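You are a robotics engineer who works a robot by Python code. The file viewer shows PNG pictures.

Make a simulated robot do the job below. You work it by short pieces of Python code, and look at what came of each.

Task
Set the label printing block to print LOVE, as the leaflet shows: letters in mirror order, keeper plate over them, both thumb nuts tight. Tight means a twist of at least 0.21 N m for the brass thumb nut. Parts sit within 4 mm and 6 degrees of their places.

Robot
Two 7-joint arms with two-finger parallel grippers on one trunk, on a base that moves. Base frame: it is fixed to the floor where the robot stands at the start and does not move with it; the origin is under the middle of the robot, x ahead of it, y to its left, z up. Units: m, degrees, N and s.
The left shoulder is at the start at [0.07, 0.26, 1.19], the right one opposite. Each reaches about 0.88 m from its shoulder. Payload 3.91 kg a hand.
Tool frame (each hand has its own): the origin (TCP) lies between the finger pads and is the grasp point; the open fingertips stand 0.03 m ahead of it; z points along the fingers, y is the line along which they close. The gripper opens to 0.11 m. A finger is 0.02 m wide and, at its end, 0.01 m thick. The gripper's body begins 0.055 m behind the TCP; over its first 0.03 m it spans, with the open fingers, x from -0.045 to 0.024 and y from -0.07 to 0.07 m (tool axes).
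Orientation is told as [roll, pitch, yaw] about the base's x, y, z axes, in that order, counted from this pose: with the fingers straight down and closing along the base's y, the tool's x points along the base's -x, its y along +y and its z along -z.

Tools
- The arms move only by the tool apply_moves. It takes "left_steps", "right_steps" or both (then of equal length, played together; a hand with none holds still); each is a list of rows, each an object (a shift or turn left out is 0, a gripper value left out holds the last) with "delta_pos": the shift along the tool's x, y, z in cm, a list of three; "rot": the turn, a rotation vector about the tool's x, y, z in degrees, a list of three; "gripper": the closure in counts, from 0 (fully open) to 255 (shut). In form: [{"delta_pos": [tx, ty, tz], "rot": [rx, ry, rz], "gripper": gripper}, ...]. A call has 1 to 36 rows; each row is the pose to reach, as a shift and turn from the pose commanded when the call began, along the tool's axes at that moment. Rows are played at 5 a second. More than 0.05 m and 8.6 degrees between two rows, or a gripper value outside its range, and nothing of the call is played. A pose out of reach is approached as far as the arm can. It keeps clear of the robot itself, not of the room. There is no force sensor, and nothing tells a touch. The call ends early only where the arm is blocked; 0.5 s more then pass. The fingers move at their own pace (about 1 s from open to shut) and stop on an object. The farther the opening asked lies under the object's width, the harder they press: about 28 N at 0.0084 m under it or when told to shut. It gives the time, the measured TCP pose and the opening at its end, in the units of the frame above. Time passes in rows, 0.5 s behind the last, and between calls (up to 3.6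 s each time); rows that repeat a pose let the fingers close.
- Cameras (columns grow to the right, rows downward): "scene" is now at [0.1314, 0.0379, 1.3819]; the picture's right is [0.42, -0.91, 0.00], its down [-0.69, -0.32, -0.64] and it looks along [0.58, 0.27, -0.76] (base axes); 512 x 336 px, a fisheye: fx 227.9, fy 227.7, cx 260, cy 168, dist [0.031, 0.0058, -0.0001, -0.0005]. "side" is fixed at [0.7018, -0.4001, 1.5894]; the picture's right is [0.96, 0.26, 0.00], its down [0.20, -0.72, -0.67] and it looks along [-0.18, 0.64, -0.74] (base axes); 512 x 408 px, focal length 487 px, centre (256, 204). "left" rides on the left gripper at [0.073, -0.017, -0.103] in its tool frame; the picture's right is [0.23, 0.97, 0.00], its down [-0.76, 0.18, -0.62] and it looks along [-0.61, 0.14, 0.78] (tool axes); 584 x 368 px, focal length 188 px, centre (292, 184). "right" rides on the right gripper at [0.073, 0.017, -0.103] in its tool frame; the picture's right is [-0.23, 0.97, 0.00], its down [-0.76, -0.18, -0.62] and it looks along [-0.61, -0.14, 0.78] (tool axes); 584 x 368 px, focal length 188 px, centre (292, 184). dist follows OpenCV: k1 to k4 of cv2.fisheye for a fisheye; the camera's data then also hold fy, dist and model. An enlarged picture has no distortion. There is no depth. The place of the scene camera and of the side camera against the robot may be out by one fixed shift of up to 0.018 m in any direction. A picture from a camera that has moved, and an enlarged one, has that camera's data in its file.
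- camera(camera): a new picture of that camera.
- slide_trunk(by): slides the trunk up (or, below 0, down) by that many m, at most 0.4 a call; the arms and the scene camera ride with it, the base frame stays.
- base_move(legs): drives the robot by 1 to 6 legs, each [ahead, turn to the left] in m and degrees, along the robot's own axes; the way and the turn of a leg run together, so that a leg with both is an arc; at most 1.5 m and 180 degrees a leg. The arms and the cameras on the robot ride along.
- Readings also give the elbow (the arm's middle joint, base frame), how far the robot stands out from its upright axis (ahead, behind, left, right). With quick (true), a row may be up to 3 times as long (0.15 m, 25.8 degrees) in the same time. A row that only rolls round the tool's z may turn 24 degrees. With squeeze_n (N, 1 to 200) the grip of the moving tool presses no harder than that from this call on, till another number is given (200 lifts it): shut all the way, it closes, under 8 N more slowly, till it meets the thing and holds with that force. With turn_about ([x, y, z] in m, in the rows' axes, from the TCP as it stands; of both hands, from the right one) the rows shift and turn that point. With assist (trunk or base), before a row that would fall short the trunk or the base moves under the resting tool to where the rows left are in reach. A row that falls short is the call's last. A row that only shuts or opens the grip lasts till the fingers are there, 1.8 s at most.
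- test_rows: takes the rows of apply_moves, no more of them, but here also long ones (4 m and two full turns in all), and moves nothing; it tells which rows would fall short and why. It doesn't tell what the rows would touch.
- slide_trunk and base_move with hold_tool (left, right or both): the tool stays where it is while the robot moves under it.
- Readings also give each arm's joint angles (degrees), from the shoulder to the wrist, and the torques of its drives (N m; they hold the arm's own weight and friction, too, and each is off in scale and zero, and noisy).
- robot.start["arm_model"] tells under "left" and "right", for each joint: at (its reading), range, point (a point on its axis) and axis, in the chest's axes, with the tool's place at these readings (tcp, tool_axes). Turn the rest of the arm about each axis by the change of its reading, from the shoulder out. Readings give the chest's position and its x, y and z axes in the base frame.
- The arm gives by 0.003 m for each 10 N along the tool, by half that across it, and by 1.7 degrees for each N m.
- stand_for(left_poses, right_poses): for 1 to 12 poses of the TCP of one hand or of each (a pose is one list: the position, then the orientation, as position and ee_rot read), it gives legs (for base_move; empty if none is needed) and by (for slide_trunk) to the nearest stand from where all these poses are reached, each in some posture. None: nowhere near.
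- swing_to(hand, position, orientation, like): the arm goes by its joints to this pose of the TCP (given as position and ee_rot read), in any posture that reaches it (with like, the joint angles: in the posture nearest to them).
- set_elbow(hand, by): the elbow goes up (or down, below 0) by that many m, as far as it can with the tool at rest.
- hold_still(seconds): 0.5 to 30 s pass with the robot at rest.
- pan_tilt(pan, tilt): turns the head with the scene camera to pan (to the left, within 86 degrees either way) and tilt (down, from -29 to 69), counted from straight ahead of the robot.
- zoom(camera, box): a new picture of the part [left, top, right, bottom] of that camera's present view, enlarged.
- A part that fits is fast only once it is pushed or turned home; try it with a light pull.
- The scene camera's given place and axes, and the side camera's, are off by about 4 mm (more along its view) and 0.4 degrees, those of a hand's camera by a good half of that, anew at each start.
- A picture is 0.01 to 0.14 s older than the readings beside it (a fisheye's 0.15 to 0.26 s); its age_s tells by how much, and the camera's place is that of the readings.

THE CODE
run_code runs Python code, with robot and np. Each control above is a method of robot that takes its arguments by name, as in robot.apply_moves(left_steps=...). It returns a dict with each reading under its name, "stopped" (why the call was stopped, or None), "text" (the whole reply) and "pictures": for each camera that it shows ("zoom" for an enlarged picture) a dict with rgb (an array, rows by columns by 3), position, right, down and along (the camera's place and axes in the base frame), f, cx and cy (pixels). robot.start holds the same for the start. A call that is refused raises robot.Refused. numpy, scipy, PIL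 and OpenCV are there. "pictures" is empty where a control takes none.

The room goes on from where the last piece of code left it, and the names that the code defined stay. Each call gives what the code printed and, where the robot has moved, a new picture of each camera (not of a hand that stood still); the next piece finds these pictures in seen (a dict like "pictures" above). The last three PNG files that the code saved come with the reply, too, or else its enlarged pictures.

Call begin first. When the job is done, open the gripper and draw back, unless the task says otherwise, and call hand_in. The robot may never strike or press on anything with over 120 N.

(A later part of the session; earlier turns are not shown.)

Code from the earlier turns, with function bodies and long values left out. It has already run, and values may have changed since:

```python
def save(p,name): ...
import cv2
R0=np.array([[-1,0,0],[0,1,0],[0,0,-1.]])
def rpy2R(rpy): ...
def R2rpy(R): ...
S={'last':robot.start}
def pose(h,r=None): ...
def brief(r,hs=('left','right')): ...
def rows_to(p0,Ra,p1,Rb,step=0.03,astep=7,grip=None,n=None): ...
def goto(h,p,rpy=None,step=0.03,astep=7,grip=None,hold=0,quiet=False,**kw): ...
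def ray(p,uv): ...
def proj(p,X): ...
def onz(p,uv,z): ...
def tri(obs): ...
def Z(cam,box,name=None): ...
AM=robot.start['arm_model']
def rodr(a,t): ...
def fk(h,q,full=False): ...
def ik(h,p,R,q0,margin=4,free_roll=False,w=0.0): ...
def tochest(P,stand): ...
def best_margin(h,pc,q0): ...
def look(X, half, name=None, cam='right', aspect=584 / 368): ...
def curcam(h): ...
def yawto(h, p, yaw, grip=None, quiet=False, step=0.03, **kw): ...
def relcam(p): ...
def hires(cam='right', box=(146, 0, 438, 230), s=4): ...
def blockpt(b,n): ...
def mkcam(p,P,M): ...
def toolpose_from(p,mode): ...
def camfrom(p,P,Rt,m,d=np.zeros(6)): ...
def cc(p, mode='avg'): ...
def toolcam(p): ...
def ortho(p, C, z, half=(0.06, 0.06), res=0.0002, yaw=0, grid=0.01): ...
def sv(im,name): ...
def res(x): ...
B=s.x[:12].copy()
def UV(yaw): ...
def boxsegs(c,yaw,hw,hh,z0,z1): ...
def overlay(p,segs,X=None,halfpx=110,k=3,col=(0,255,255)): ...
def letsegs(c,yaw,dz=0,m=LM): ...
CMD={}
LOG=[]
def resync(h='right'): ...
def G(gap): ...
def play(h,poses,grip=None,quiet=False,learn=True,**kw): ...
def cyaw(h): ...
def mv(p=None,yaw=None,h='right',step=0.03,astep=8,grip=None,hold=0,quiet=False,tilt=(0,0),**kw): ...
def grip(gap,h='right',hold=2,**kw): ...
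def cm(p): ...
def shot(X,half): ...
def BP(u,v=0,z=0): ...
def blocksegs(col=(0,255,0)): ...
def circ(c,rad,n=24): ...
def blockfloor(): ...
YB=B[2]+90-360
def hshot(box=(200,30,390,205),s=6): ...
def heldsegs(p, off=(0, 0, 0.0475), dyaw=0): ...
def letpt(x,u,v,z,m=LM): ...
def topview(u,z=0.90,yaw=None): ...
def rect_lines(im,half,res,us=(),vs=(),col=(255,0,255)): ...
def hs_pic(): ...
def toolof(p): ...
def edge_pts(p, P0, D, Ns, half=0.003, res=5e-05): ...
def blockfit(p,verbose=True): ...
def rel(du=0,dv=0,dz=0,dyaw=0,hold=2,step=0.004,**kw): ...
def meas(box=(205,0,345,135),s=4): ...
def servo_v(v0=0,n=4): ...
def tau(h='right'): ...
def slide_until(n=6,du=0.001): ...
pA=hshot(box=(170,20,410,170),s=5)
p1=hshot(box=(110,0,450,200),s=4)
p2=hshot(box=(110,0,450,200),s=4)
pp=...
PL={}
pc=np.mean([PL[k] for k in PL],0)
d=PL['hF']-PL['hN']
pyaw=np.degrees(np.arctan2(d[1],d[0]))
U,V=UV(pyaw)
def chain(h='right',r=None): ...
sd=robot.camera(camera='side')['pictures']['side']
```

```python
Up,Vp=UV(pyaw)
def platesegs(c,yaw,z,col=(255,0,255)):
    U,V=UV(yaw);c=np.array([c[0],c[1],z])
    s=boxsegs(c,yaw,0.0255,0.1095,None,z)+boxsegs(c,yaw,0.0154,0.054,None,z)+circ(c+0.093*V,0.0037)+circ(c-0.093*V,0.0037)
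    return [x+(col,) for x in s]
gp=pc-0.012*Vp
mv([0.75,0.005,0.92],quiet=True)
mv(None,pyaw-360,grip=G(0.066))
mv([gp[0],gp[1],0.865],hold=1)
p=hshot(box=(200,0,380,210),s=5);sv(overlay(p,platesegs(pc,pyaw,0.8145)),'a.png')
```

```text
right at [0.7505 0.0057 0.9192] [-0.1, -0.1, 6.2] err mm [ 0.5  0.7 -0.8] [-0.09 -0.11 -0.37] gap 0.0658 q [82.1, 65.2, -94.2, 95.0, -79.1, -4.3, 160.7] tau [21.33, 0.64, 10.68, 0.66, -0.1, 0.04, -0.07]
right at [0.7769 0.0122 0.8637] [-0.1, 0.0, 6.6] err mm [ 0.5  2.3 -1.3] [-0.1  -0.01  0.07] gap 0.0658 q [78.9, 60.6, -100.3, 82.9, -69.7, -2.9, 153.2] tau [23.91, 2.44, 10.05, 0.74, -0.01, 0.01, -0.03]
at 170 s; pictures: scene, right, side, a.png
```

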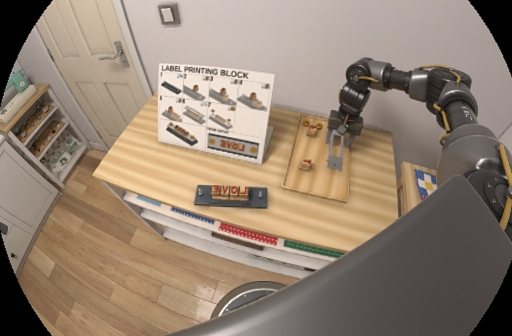

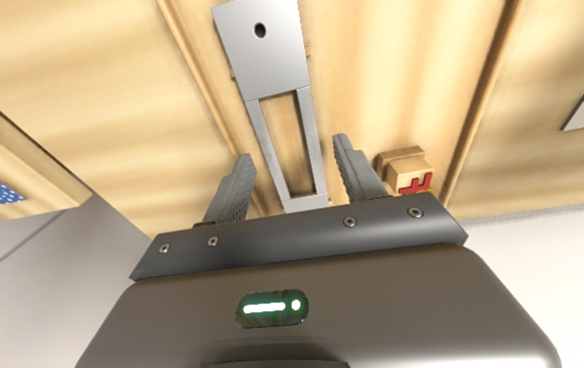

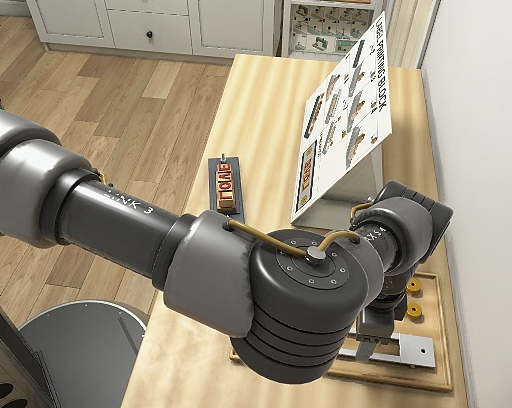

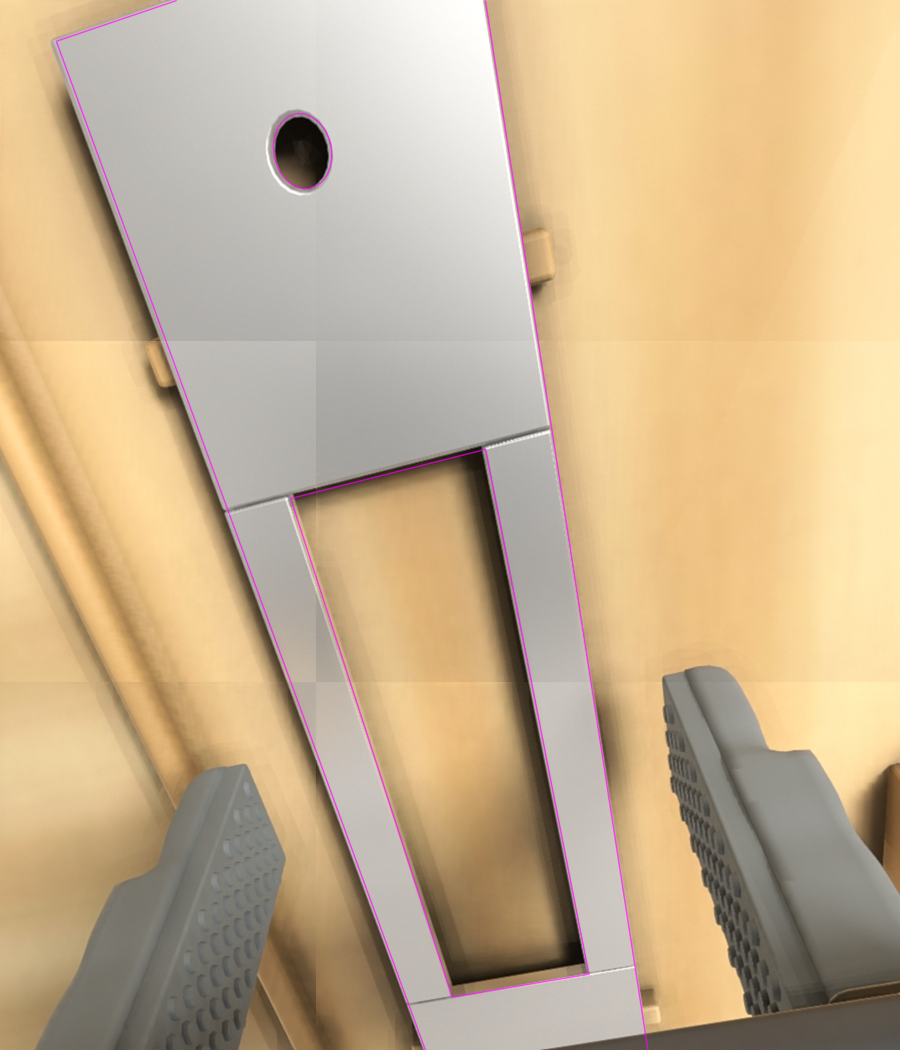

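```python
mv([gp[0],gp[1]-0.0005,0.8365],step=0.008,hold=2)
grip(0,hold=6)
pg=hshot(box=(200,0,380,210),s=5)
mv([gp[0],gp[1],0.846],step=0.003,hold=2)
mv([gp[0],gp[1],0.875],step=0.01,hold=2)
ph=hshot(box=(200,0,380,210),s=5)
def heldplate(p,off=(-0.012,0,0.022),dyaw=0):
    P,Rt=toolof(p)
    return [tuple(P+Rt@(np.array(off)+R0@x) for x in sg[:2])+sg[2:] for sg in platesegs([0,0],dyaw,0)]
sv(np.hstack([overlay(pg,heldplate(pg)),overlay(ph,heldplate(ph))]),'a.png')
```

```text
right at [0.7766 0.0099 0.8354] [-0.1, -0.1, 6.6] err mm [ 0.2  0.5 -1.1] [-0.09 -0.11  0.06] gap 0.0658 q [75.3, 59.6, -100.5, 80.4, -66.0, -3.5, 151.7] tau [23.05, 3.07, 9.46, 0.69, -0.03, 0.04, -0.08]
right at [0.778  0.0091 0.8364] [-0.1, -0.1, 6.6] err mm [ 1.6 -0.4  0. ] [-0.08 -0.1   0.05] gap 0.0514 q [75.4, 59.6, -100.4, 80.4, -66.1, -3.6, 151.7] tau [23.1, 3.03, 9.32, 0.77, 0.01, 0.07, -0.1]
right at [0.777  0.0101 0.847 ] [-0.1, -0.1, 6.6] err mm [0.6 0.2 1. ] [-0.09 -0.11  0.05] gap 0.0514 q [76.3, 60.1, -99.9, 81.5, -67.5, -3.5, 152.2] tau [23.23, 2.16, 9.61, 0.35, -0.05, 0.14, -0.1]
right at [0.7758 0.0117 0.8754] [-0.1, 0.0, 6.6] err mm [-0.6  1.8  0.4] [-0.1  -0.01  0.04] gap 0.0514 q [79.3, 61.5, -98.5, 84.1, -71.8, -3.3, 153.5] tau [22.63, 1.38, 10.34, 0.43, 0.0, 0.15, -0.13]
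at 176 s; pictures: scene, right, side, a.png
```

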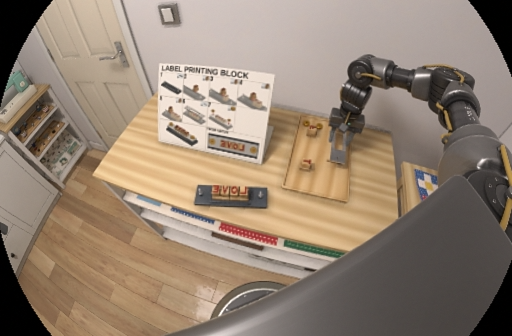

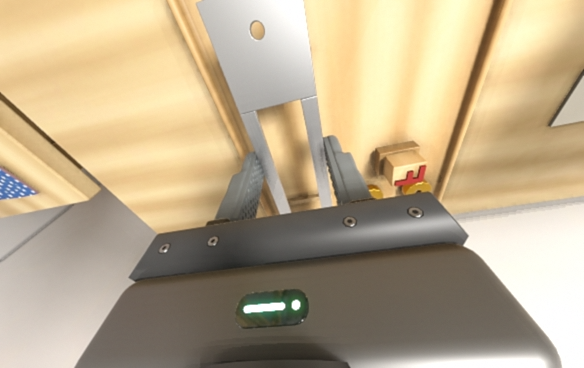

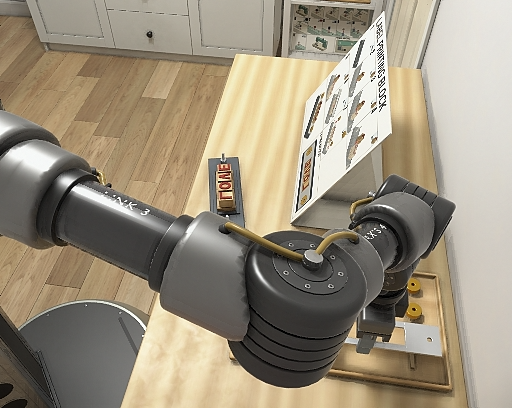

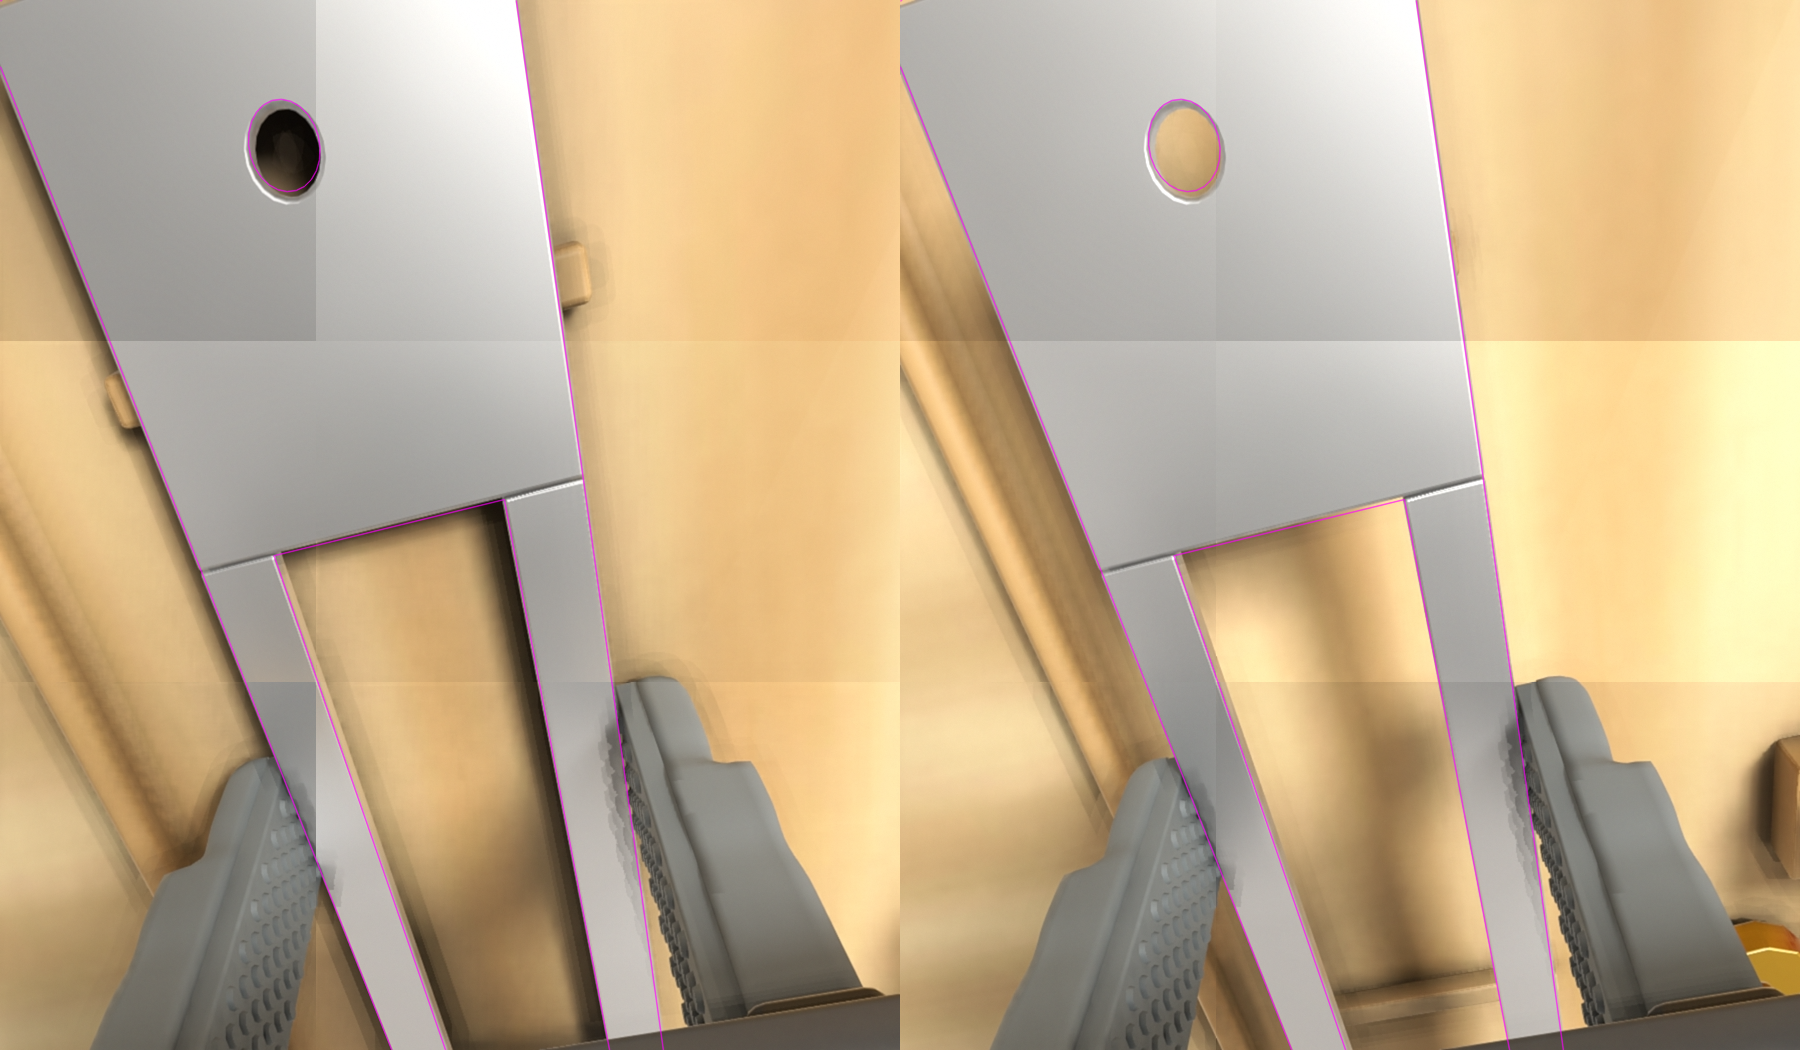

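```python
mv([gp[0],gp[1],0.935],step=0.015,quiet=True)
mv([0.66,0.02,0.935],step=0.02,quiet=True)
mv([0.55,0.06,0.935],YB,step=0.02,astep=6,quiet=True)
mv(BP(0.0127,0,0.935),step=0.02)
mv(BP(0.0127,0,0.886),step=0.01,hold=2)
p=hshot(box=(180,0,380,210),s=5);blockfit(p)
sv(overlay(p,blocksegs()+heldplate(p,(-0.0125,0,0.022))),'a.png')
zz2=Z('scene',[185,155,280,225],'b.png')
```

```text
!!! ['right hand out of reach, approached as far as the arm can: row 5 (row 5: joint 5, 7 at its end (1 is at the shoulder); short by 0.018 m and 0.0 degrees)'] None
right at [0.4587 0.2678 0.9353] [-0.2, 0.0, 110.2] err mm [-1.1 -0.1  0.3] [ 0.07 -0.19  0.07] gap 0.0514 q [88.8, 15.6, -103.5, 106.7, -77.1, -5.3, 117.9] tau [28.44, -0.7, 10.72, 1.39, -0.04, 0.01, -0.11]
right at [0.4612 0.2672 0.8861] [-0.1, 0.1, 110.2] err mm [ 1.4 -0.7  0.1] [-0.06 -0.13  0.05] gap 0.0514 q [88.3, 13.5, -113.5, 103.2, -67.1, -7.1, 115.9] tau [29.6, -0.29, 10.41, 0.72, -0.07, 0.21, -0.13]
block seen off by du 0.00 dv -0.61 yaw -0.05 width -0.77 n 58,0 inl 59 | tool on block u 13.05 v 1.33 yaw 90.07 z 0.8856 rp [-0.1121  0.033 ]
at 187 s; pictures: scene, right, side, a.png, b.png
```

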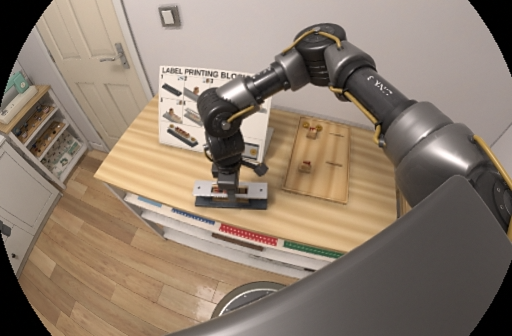

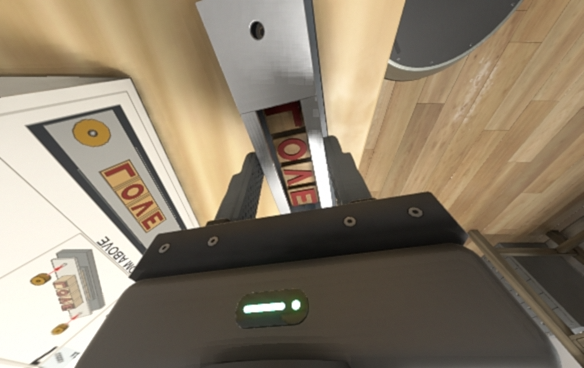

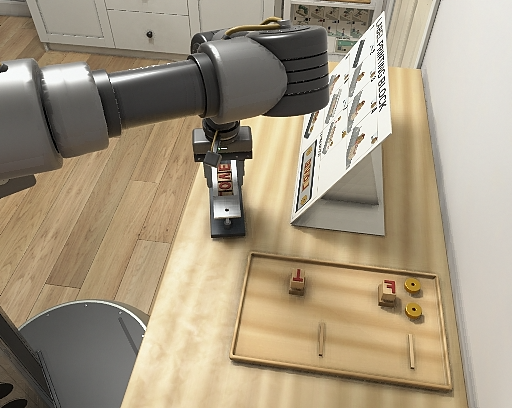

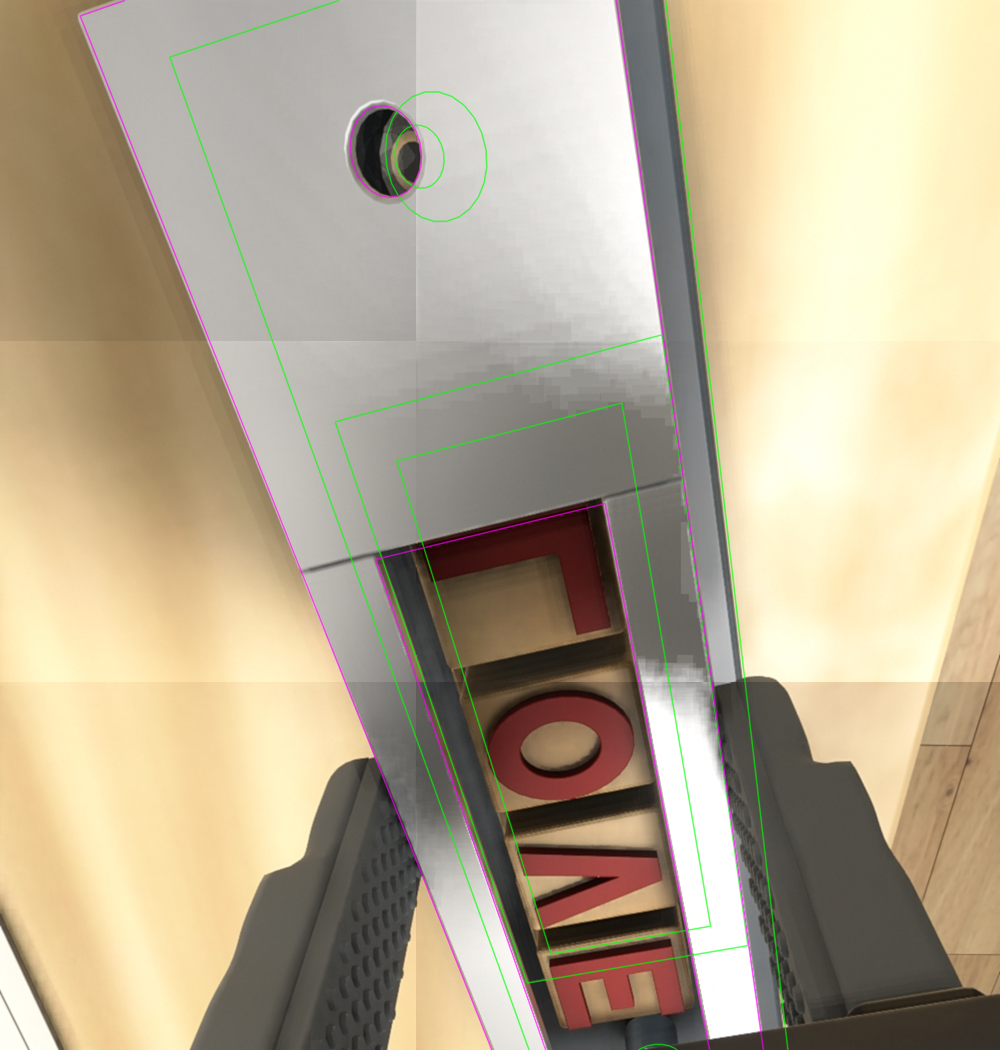

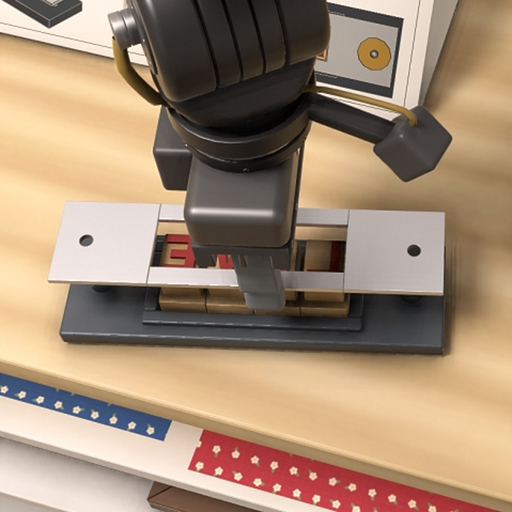

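```python
def down_until(zmin,dz=0.003,thr=1.8,ref=None):
    ref=tau() if ref is None else ref
    while CMD['right'][0][2]>zmin+1e-4:
        rel(dz=-min(dz,CMD['right'][0][2]-zmin),quiet=True);t=tau();e=LOG[-1][2]
        U,V=UV(B[2])
        print('z %.4f err u %.1f v %.1f z %.1f'%(CMD['right'][0][2],e@U*1e3,e@V*1e3,e[2]*1e3),t)
        if (ref[0]-t[0])>thr+0.6 or abs(t[4]-ref[4])>0.6 or abs(t[5]-ref[5])>0.6: print('contact');return True
    return False
ref=np.array([29.5,-0.6,10.2,0.8,-0.07,0.12,-0.1])
rel(dv=-0.0003)
down_until(0.871,ref=ref)
p=hshot(box=(180,0,380,210),s=5)
sv(overlay(p,blocksegs()),'a.png')
zz2=Z('scene',[185,155,280,225],'b.png')
```

```text
right at [0.4594 0.2665 0.8854] [-0.1, 0.1, 110.2] err mm [-0.4 -1.1 -0.6] [-0.06 -0.13  0.03] gap 0.0514 q [88.1, 13.5, -113.5, 103.2, -67.1, -7.2, 116.0] tau [29.38, -1.07, 9.72, 1.26, -0.11, 0.17, -0.1]
z 0.8830 err u -0.4 v -0.6 z -1.8 [29.92 -0.9  10.07  0.94 -0.09  0.06 -0.09]
z 0.8800 err u 1.5 v 0.4 z -0.6 [30.   -0.8   9.86  1.16 -0.06  0.07 -0.08]
z 0.8770 err u 0.3 v -0.7 z -1.9 [29.35 -0.76  9.97  1.29 -0.08  0.08 -0.06]
z 0.8740 err u -0.9 v -1.3 z -1.9 [29.26 -1.2   9.52  0.99 -0.14  0.15 -0.14]
z 0.8710 err u 1.1 v -0.4 z -1.7 [28.76 -1.27  9.69  1.18 -0.05 -0.01 -0.13]
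at 191 s; pictures: scene, right, side, a.png, b.png
```

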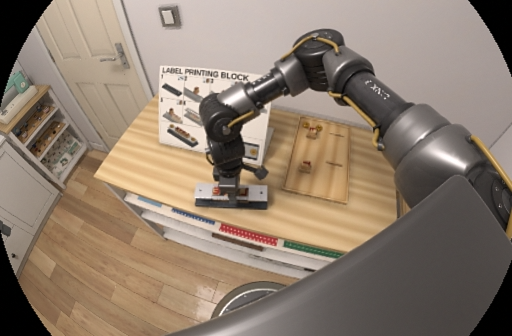

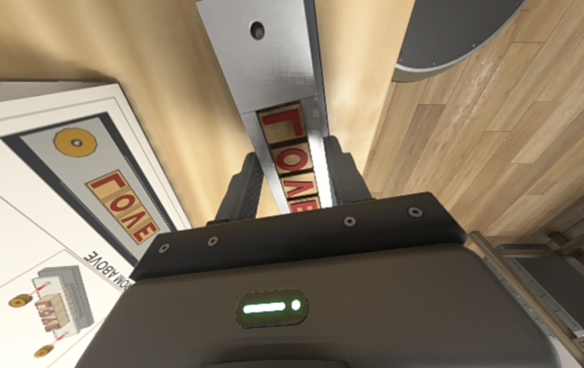

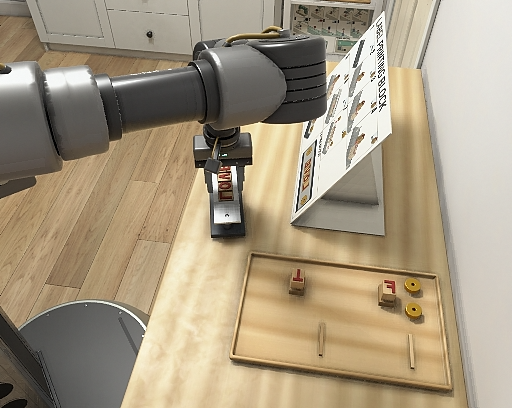

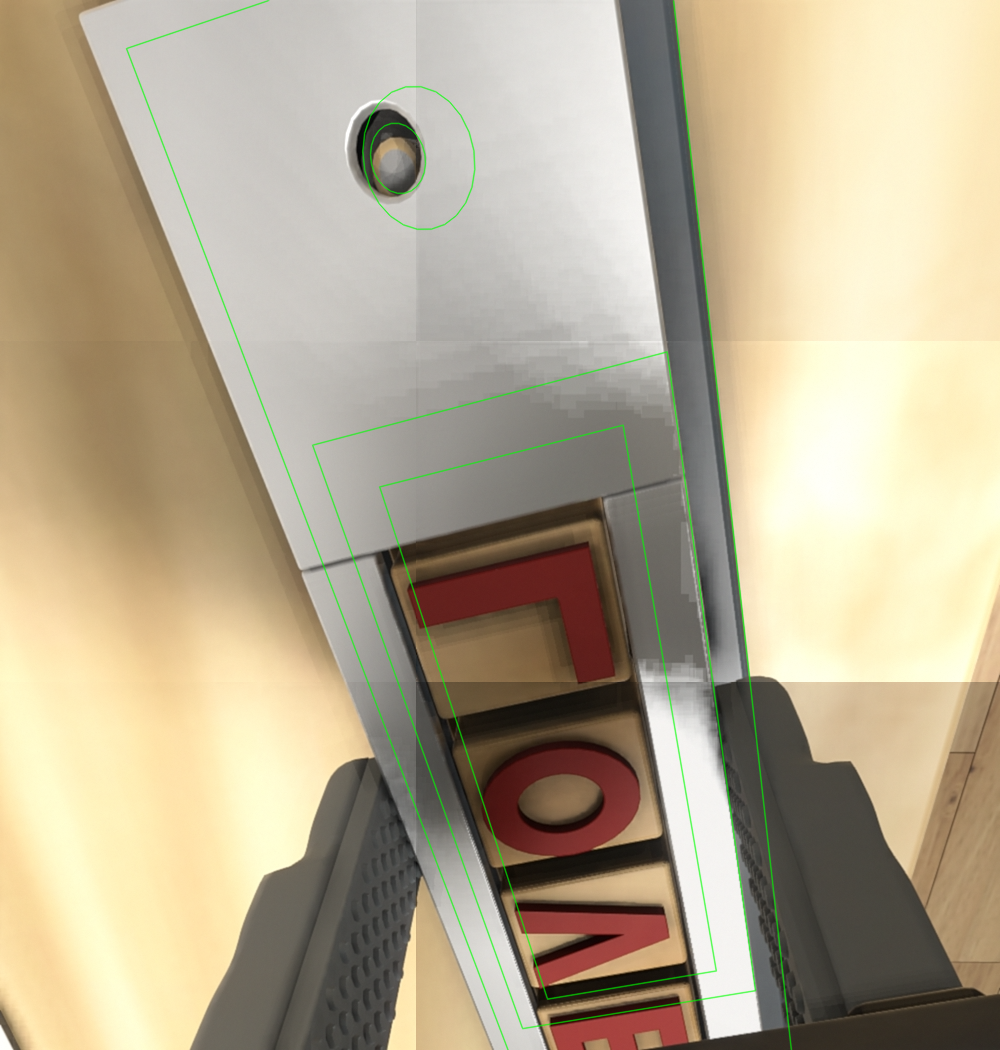

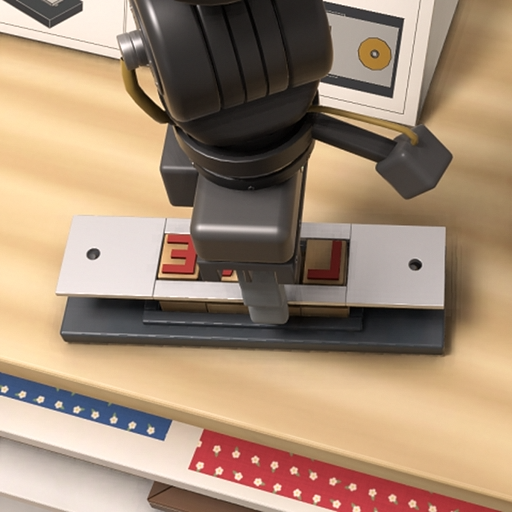

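```python
rel(du=-0.0007)
down_until(0.850,ref=ref)
p=hshot(box=(180,0,380,210),s=5)
sv(overlay(p,blocksegs()),'a.png')
zz2=Z('scene',[185,155,280,225],'b.png')
```

```text
right at [0.4598 0.2689 0.8696] [-0.1, 0.1, 110.2] err mm [ 0.2  0.6 -1.4] [-0.06 -0.13  0.03] gap 0.0514 q [86.5, 13.1, -114.1, 101.4, -66.2, -8.3, 114.6] tau [29.94, -0.68, 9.9, 1.08, -0.01, 0.02, -0.11]
z 0.8680 err u 0.5 v -0.4 z -2.1 [30.16 -1.53 10.15  0.89 -0.13  0.2  -0.15]
z 0.8650 err u 1.7 v -0.5 z -0.7 [29.38 -0.94 10.22  1.33 -0.05  0.1  -0.08]
z 0.8620 err u 1.4 v -0.7 z -1.7 [28.56 -1.31  9.93  0.67  0.04  0.22 -0.1 ]
z 0.8590 err u 1.1 v -2.1 z -1.3 [29.63 -0.45 10.29  1.75 -0.03  0.1  -0.11]
z 0.8560 err u -0.2 v 0.3 z -1.8 [29.08 -1.6   9.59  1.35 -0.13 -0.01 -0.07]
z 0.8530 err u 0.9 v -1.5 z -0.2 [28.44 -1.13  8.67  1.26  0.04  0.07 -0.05]
z 0.8500 err u 0.9 v -1.5 z 2.7 [24.35 -1.1   7.25  0.99  0.28 -0.12 -0.07]
contact
at 197 s; pictures: scene, right, side, a.png, b.png
```

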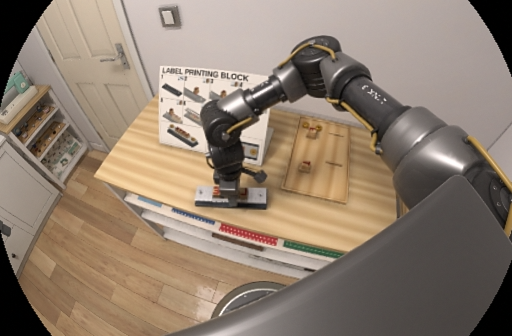

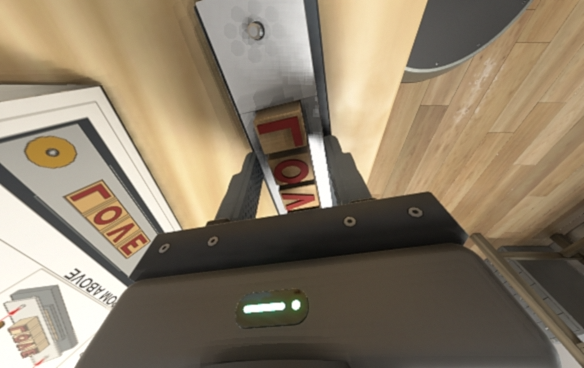

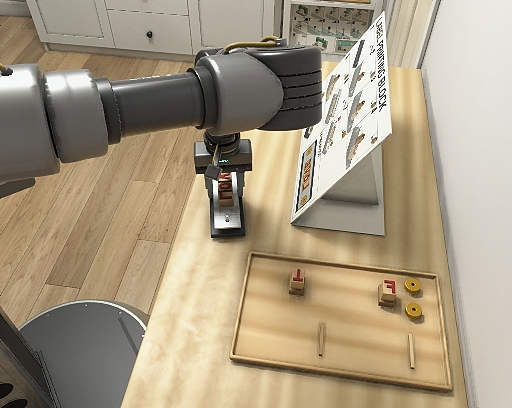

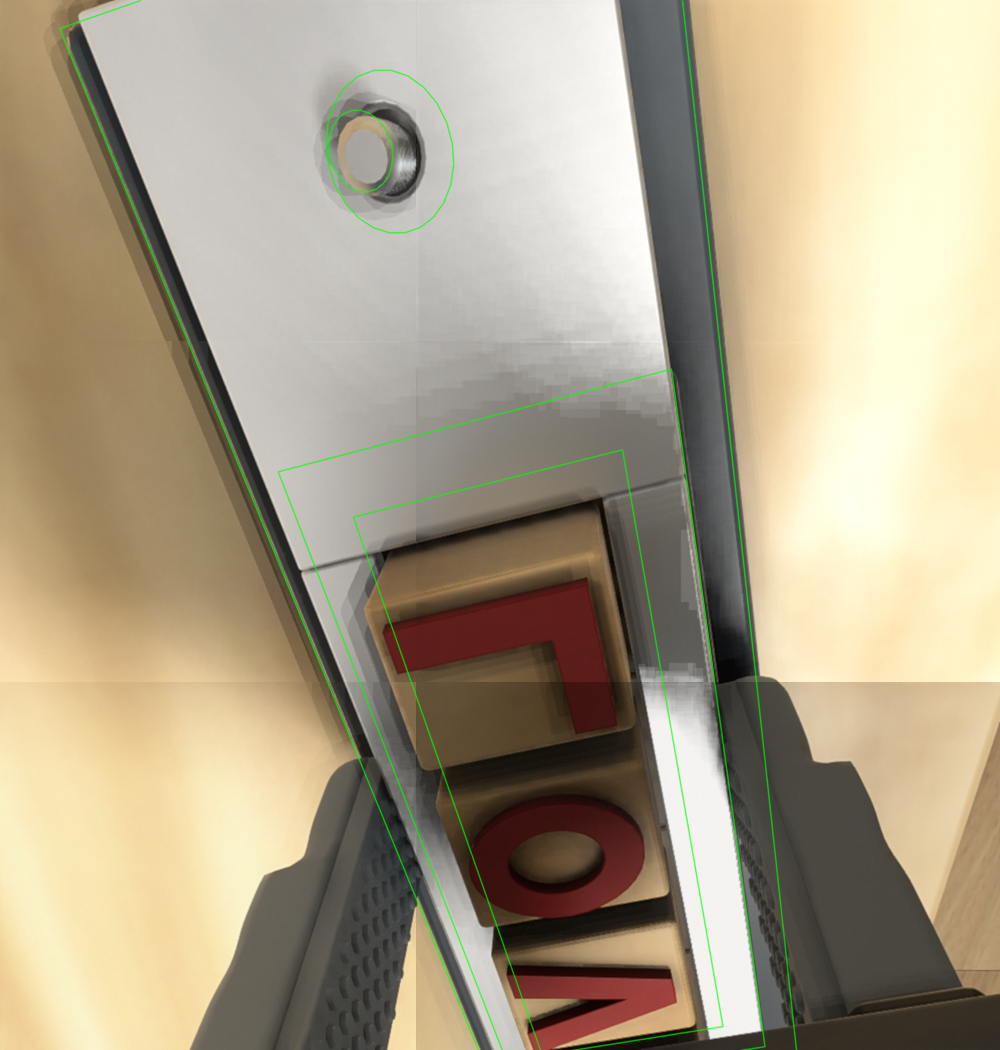

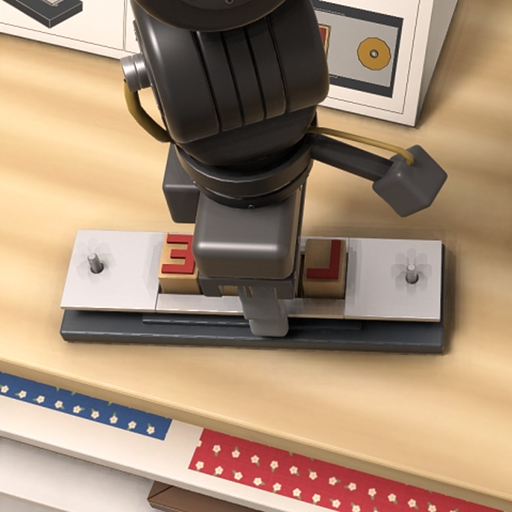

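```python
rel(dz=0.0025)
grip(0.068,hold=3,learn=False)
rel(dz=0.05,step=0.012)
mv(BP(0,0.0,0.90),YB+90,grip=G(0.11),quiet=True)
mv(BP(0.0,0.045,0.875),hold=1)
pA=hshot(box=(130,60,450,230),s=5);sv(overlay(pA,blocksegs()),'a.png')
zz2=Z('scene',[185,165,280,225],'b.png')
```

```text
right at [0.4585 0.2669 0.8528] [-0.1, 0.1, 110.2] err mm [-1.1 -1.4  0.3] [-0.06 -0.13  0.03] gap 0.0514 q [84.4, 12.8, -114.7, 99.4, -65.2, -9.6, 113.0] tau [26.95, -1.04, 7.81, 1.12, -0.28, 0.12, -0.14]
right at [0.4584 0.2674 0.8507] [-0.1, 0.2, 110.2] err mm [-1.2 -0.9 -1.8] [-0.15 -0.16  0.03] gap 0.0681 q [84.2, 12.7, -114.8, 99.1, -65.1, -9.7, 112.8] tau [29.65, -0.59, 9.63, 1.36, -0.04, 0.08, -0.09]
right at [0.4594 0.2665 0.9004] [-0.1, 0.1, 110.2] err mm [-0.2 -1.8 -2.1] [-0.06 -0.13  0.03] gap 0.0681 q [89.7, 13.7, -112.4, 104.5, -68.3, -5.9, 117.1] tau [28.7, -1.44, 9.6, 0.64, -0.04, 0.14, -0.14]
right at [0.4971 0.2946 0.8759] [0.1, 0.1, -159.9] err mm [-0.5 -0.7  0.9] [-0.06 -0.13 -0.08] gap 0.1096 q [93.2, 10.1, -125.1, 93.7, -55.5, 1.0, 20.4] tau [29.67, -0.41, 8.51, -0.34, -0.04, -0.02, -0.11]
at 204 s; pictures: scene, right, side, a.png, b.png
```

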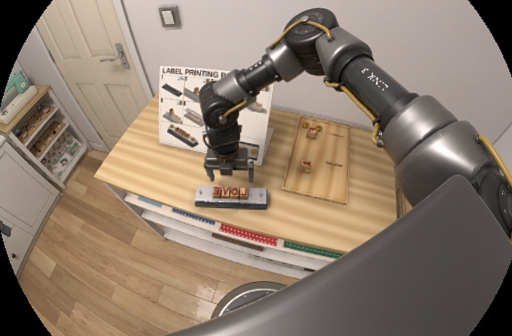

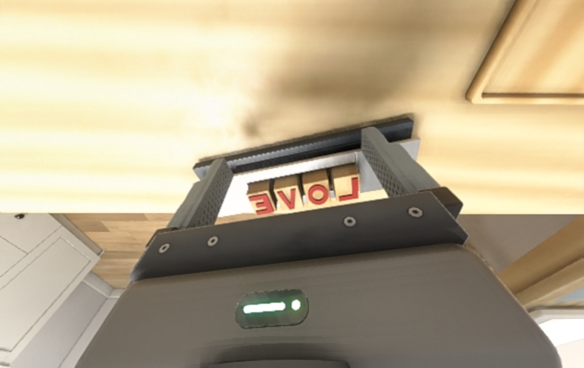

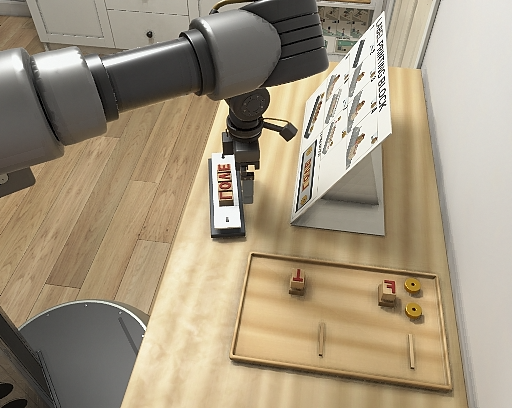

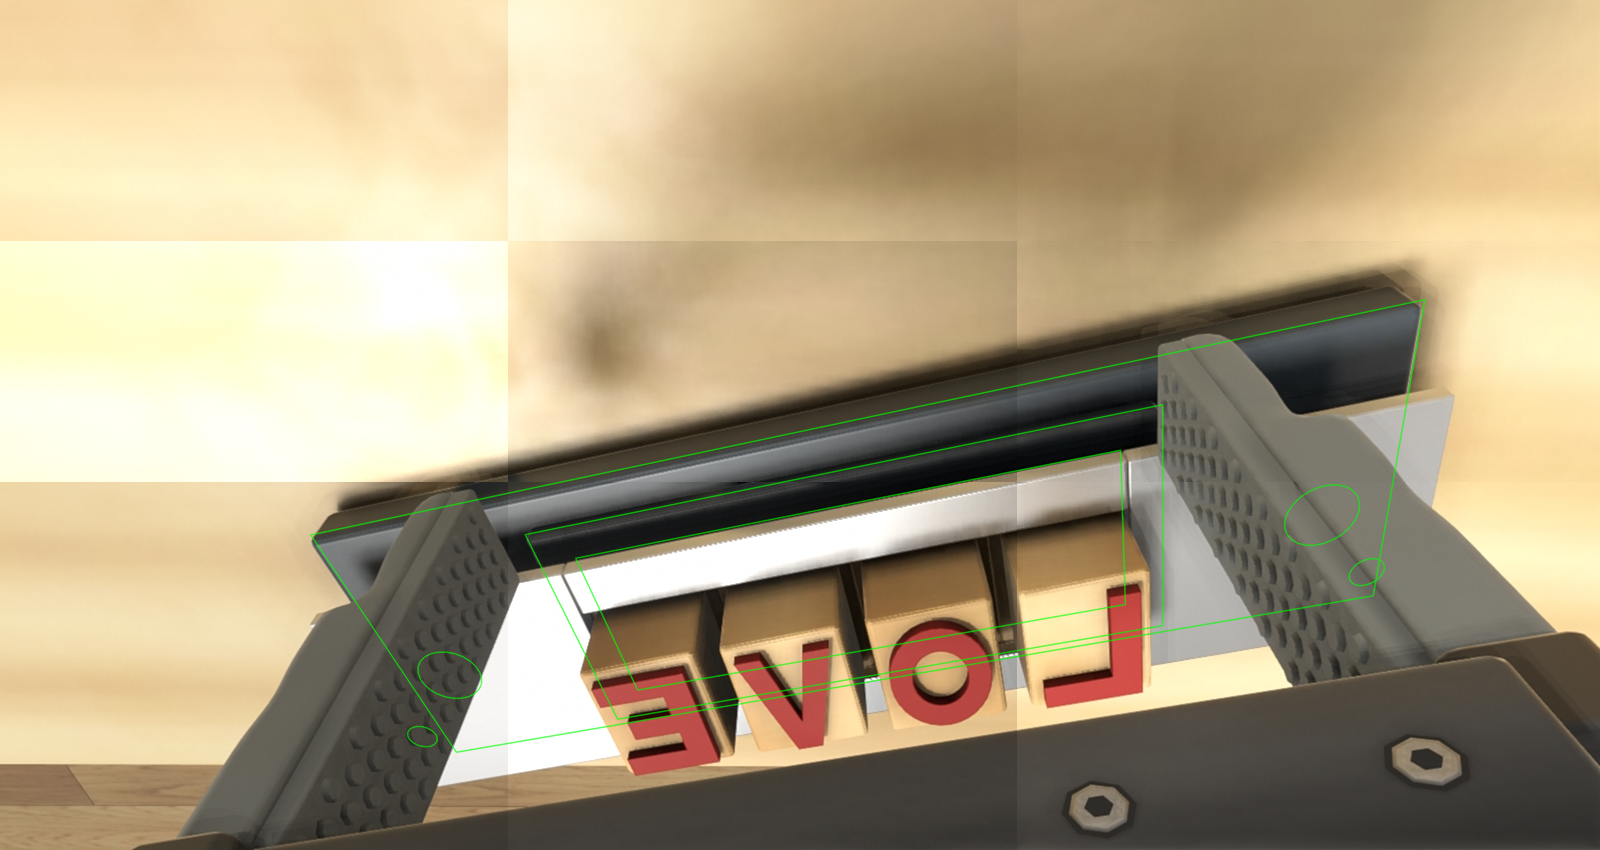

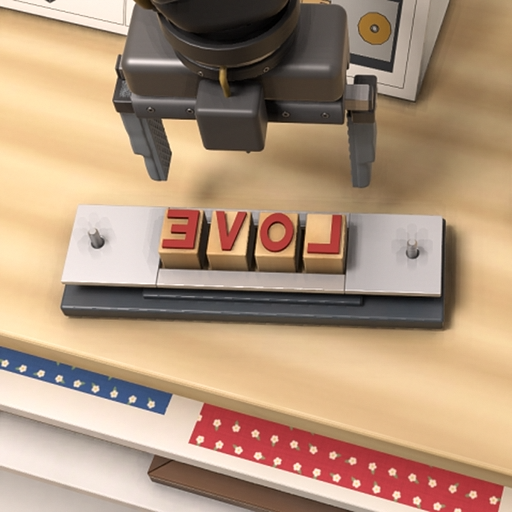

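```python
mv(BP(0.03,0.03,0.95),quiet=True)
def chestT(r=None):
    r=r or S['last'];return np.array(r['chest position']),np.array(r['chest axes']).T
def margin(h,q): rg=np.array(AM[h]['range']);return np.minimum(q-rg[:,0],rg[:,1]-q)
pcx,Rc=chestT();rng=np.random.default_rng(0)
cands=[]
for az,up,vd,ud in ((20,8,-0.29,-0.02),(5,8,-0.29,-0.07),(-10,8,-0.26,-0.15),(20,-10,-0.30,-0.02)):
  for flip in (1,-1):
    pitch=up if flip==1 else -22
    zt=np.array([np.cos(np.radians(az))*np.cos(np.radians(pitch)),np.sin(np.radians(az))*np.cos(np.radians(pitch)),np.sin(np.radians(pitch))])
    xt=np.array([0,0,1.])*flip;xt=xt-zt*(xt@zt);xt/=np.linalg.norm(xt);Rt=np.array([xt,np.cross(zt,xt),zt]).T
    P=BP(ud,vd,0.835)-Rt@np.array([0.073,-0.017,-0.103])
    best=None
    for k in range(8):
        rg=np.array(AM['left']['range']);q0=rng.uniform(rg[:,0]*0.6+rg[:,1]*0.4*0,rg[:,1]*0.7)
        q,e=ik('left',Rc.T@(P-pcx),Rc.T@Rt,q0,margin=8)
        if e<1e-3 and (best is None or margin('left',q).min()>margin('left',best).min()): best=q
    if best is not None:
        el=fk('left',best,True)[2]@Rc.T+pcx
        print(az,pitch,flip,'P',P,'q',best.round(0),'m',margin('left',best).min().round(0),'elbow',el[3],'wrist',el[5]);cands.append((P,Rt,best))
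    else: print(az,pitch,flip,None)
print(S['last']['left_position'],S['last']['left_joint angles'],pcx)
```

```text
20 8 1 P [0.2875 0.221  0.777 ] q [-27.  -6. -21.  83. -16.  35. 157.] m 15.0 elbow [-0.1346  0.0853  0.9243] wrist [0.1107 0.1567 0.7506]
20 -22 -1 P [0.2859 0.2566 0.8641] q [-13.  15. -63. 122.  41. -29. -13.] m 22.0 elbow [-0.1734  0.2244  0.9047] wrist [0.1204 0.1963 0.9353]
5 8 1 P [0.2722 0.2384 0.777 ] q [   8.   20.  -98.   80.   61.   20. -150.] m 22.0 elbow [-0.118   0.3323  0.9092] wrist [0.0848 0.2221 0.7506]
5 -22 -1 P [0.2799 0.2732 0.8641] q [-26.   2. -18. 124. -25. -32.  -1.] m 20.0 elbow [-0.1728  0.1307  0.9174] wrist [0.1044 0.2578 0.9353]
-10 8 1 P [0.2671 0.2948 0.777 ] q [  12.   30.  -86.   82.   37.   32. -147.] m 25.0 elbow [-0.1443  0.3914  0.9362] wrist [0.0819 0.3275 0.7506]
-10 -22 -1 P [0.2835 0.3264 0.8641] q [ -3.  30. -35. 119. -26. -22.  26.] m 25.0 elbow [-0.195   0.3513  0.9332] wrist [0.1101 0.3569 0.9352]
20 -10 1 P [0.2561 0.2096 0.7452] q [   5.   15. -105.   84.   73.   -6. -159.] m 11.0 elbow [-0.1078  0.2912  0.8987] wrist [0.0803 0.1456 0.7782]
20 -22 -1 P [0.2765 0.2532 0.8641] q [-14.  15. -62. 123.  41. -28. -14.] m 21.0 elbow [-0.1834  0.2192  0.9076] wrist [0.111  0.1929 0.9353]
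[-0.0199, 0.6447, 1.1441] [149.8, 62.0, -146.0, 110.9, -81.6, 22.5, 127.8] [ 0.069  -0.0001  1.2714]
at 205 s; pictures: scene, right, side
```

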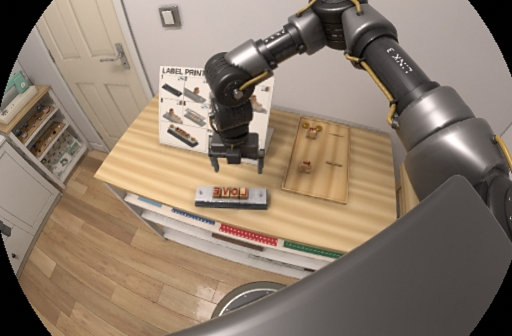

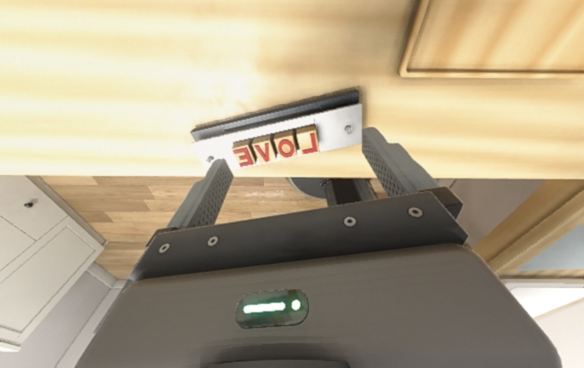

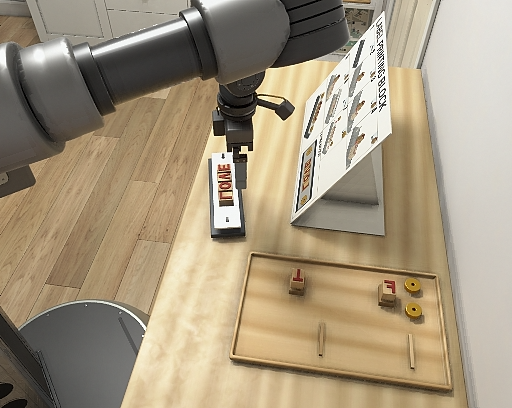

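```python
P,Rt,qb=cands[3]
Pi=np.array([0.13,0.42,0.90])
q,e=ik('left',Rc.T@(Pi-pcx),Rc.T@Rt,np.array([-3,35,-45,120,0,-25,20.]),margin=8,w=1e-5);print(q,e)
r=robot.swing_to(hand='left',position=Pi.tolist(),orientation=R2rpy(Rt).tolist(),like=q.tolist());S['last']=r;brief(r,('left',));print(r['left_elbow'])
resync('left')
p0,Ra,_=CMD['left']
rows=rows_to(p0,Ra,P,Rt,step=0.02)
print(robot.test_rows(left_steps=rows)['text'])
```

```text
[-16.6287  61.9041 -38.4108 130.4599   7.5913 -11.707   33.9172] 1.2192547162246464e-06
left [0.13, 0.4201, 0.8997] [0.0, -68.1, 5.1] gap 0.1101 q [-17.3, 61.5, -37.6, 130.5, 7.3, -11.7, 33.6] tau [6.13, 11.98, 3.87, 5.05, 0.97, 0.73, 0.19]
t 210.9 stopped None
[-0.3367, 0.4236, 1.0784]
every row is in reach
at 211 s; pictures: scene, left, side
```

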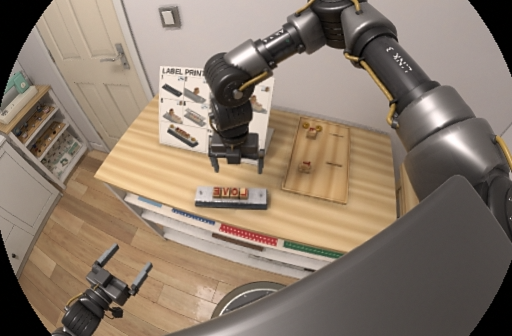

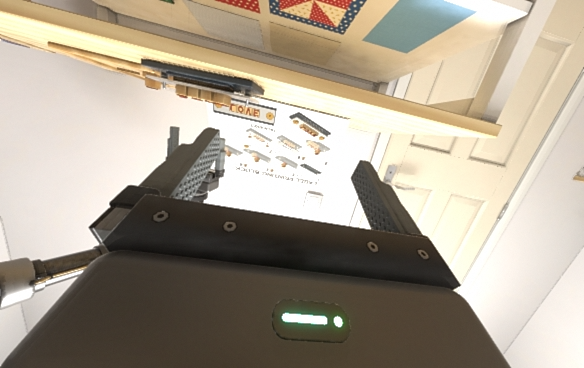

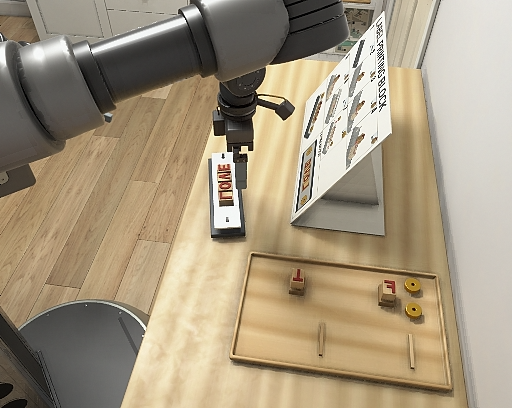

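```python
r=goto('left',P+[0,0,-0.008],Rt,step=0.02);resync('left')
def sideview(u0=0,half=(0.125,0.04),zc=0.83,res=0.0002,v=0,s=6,grid=True):
    c=curcam('left');cs=np.array([proj(c,BP(u0+a*half[0],v,zc+b*half[1])) for a in(-1,1) for b in(-1,1)])
    box=(max(0,cs[:,0].min()-4),max(0,cs[:,1].min()-4),cs[:,0].max()+4,cs[:,1].max()+4)
    p=hires('left',box,s);U,V=UV(B[2])
    us=np.arange(-half[0],half[0],res);zs=np.arange(half[1],-half[1],-res)
    X=BP(u0,v,zc)+us[None,:,None]*U+zs[:,None,None]*np.array([0,0,1.])
    uv=(proj(p,X)-0.5).astype(np.float32);im=cv2.remap(p['rgb'],uv[...,0],uv[...,1],cv2.INTER_CUBIC)
    if grid:
        for z in np.arange(0.79,0.90,0.01):
            y=int(round((zc+half[1]-z)/res));cv2.line(im,(0,y),(14,y),(255,0,0),1);cv2.putText(im,'%.2f'%z,(16,y+4),0,0.4,(255,0,0))
    return im
sv(sideview(res=0.00017),'a.png')
```

```text
left [0.2799, 0.272, 0.8562] [0.0, -68.2, 5.2] gap 0.1101 q [-12.1, 23.1, -49.0, 122.5, 8.7, -29.9, 4.6] tau [5.63, 0.83, 0.62, 6.35, 0.08, 0.83, 0.26]
t 213.7 stopped None
at 214 s; pictures: scene, left, side, a.png
```

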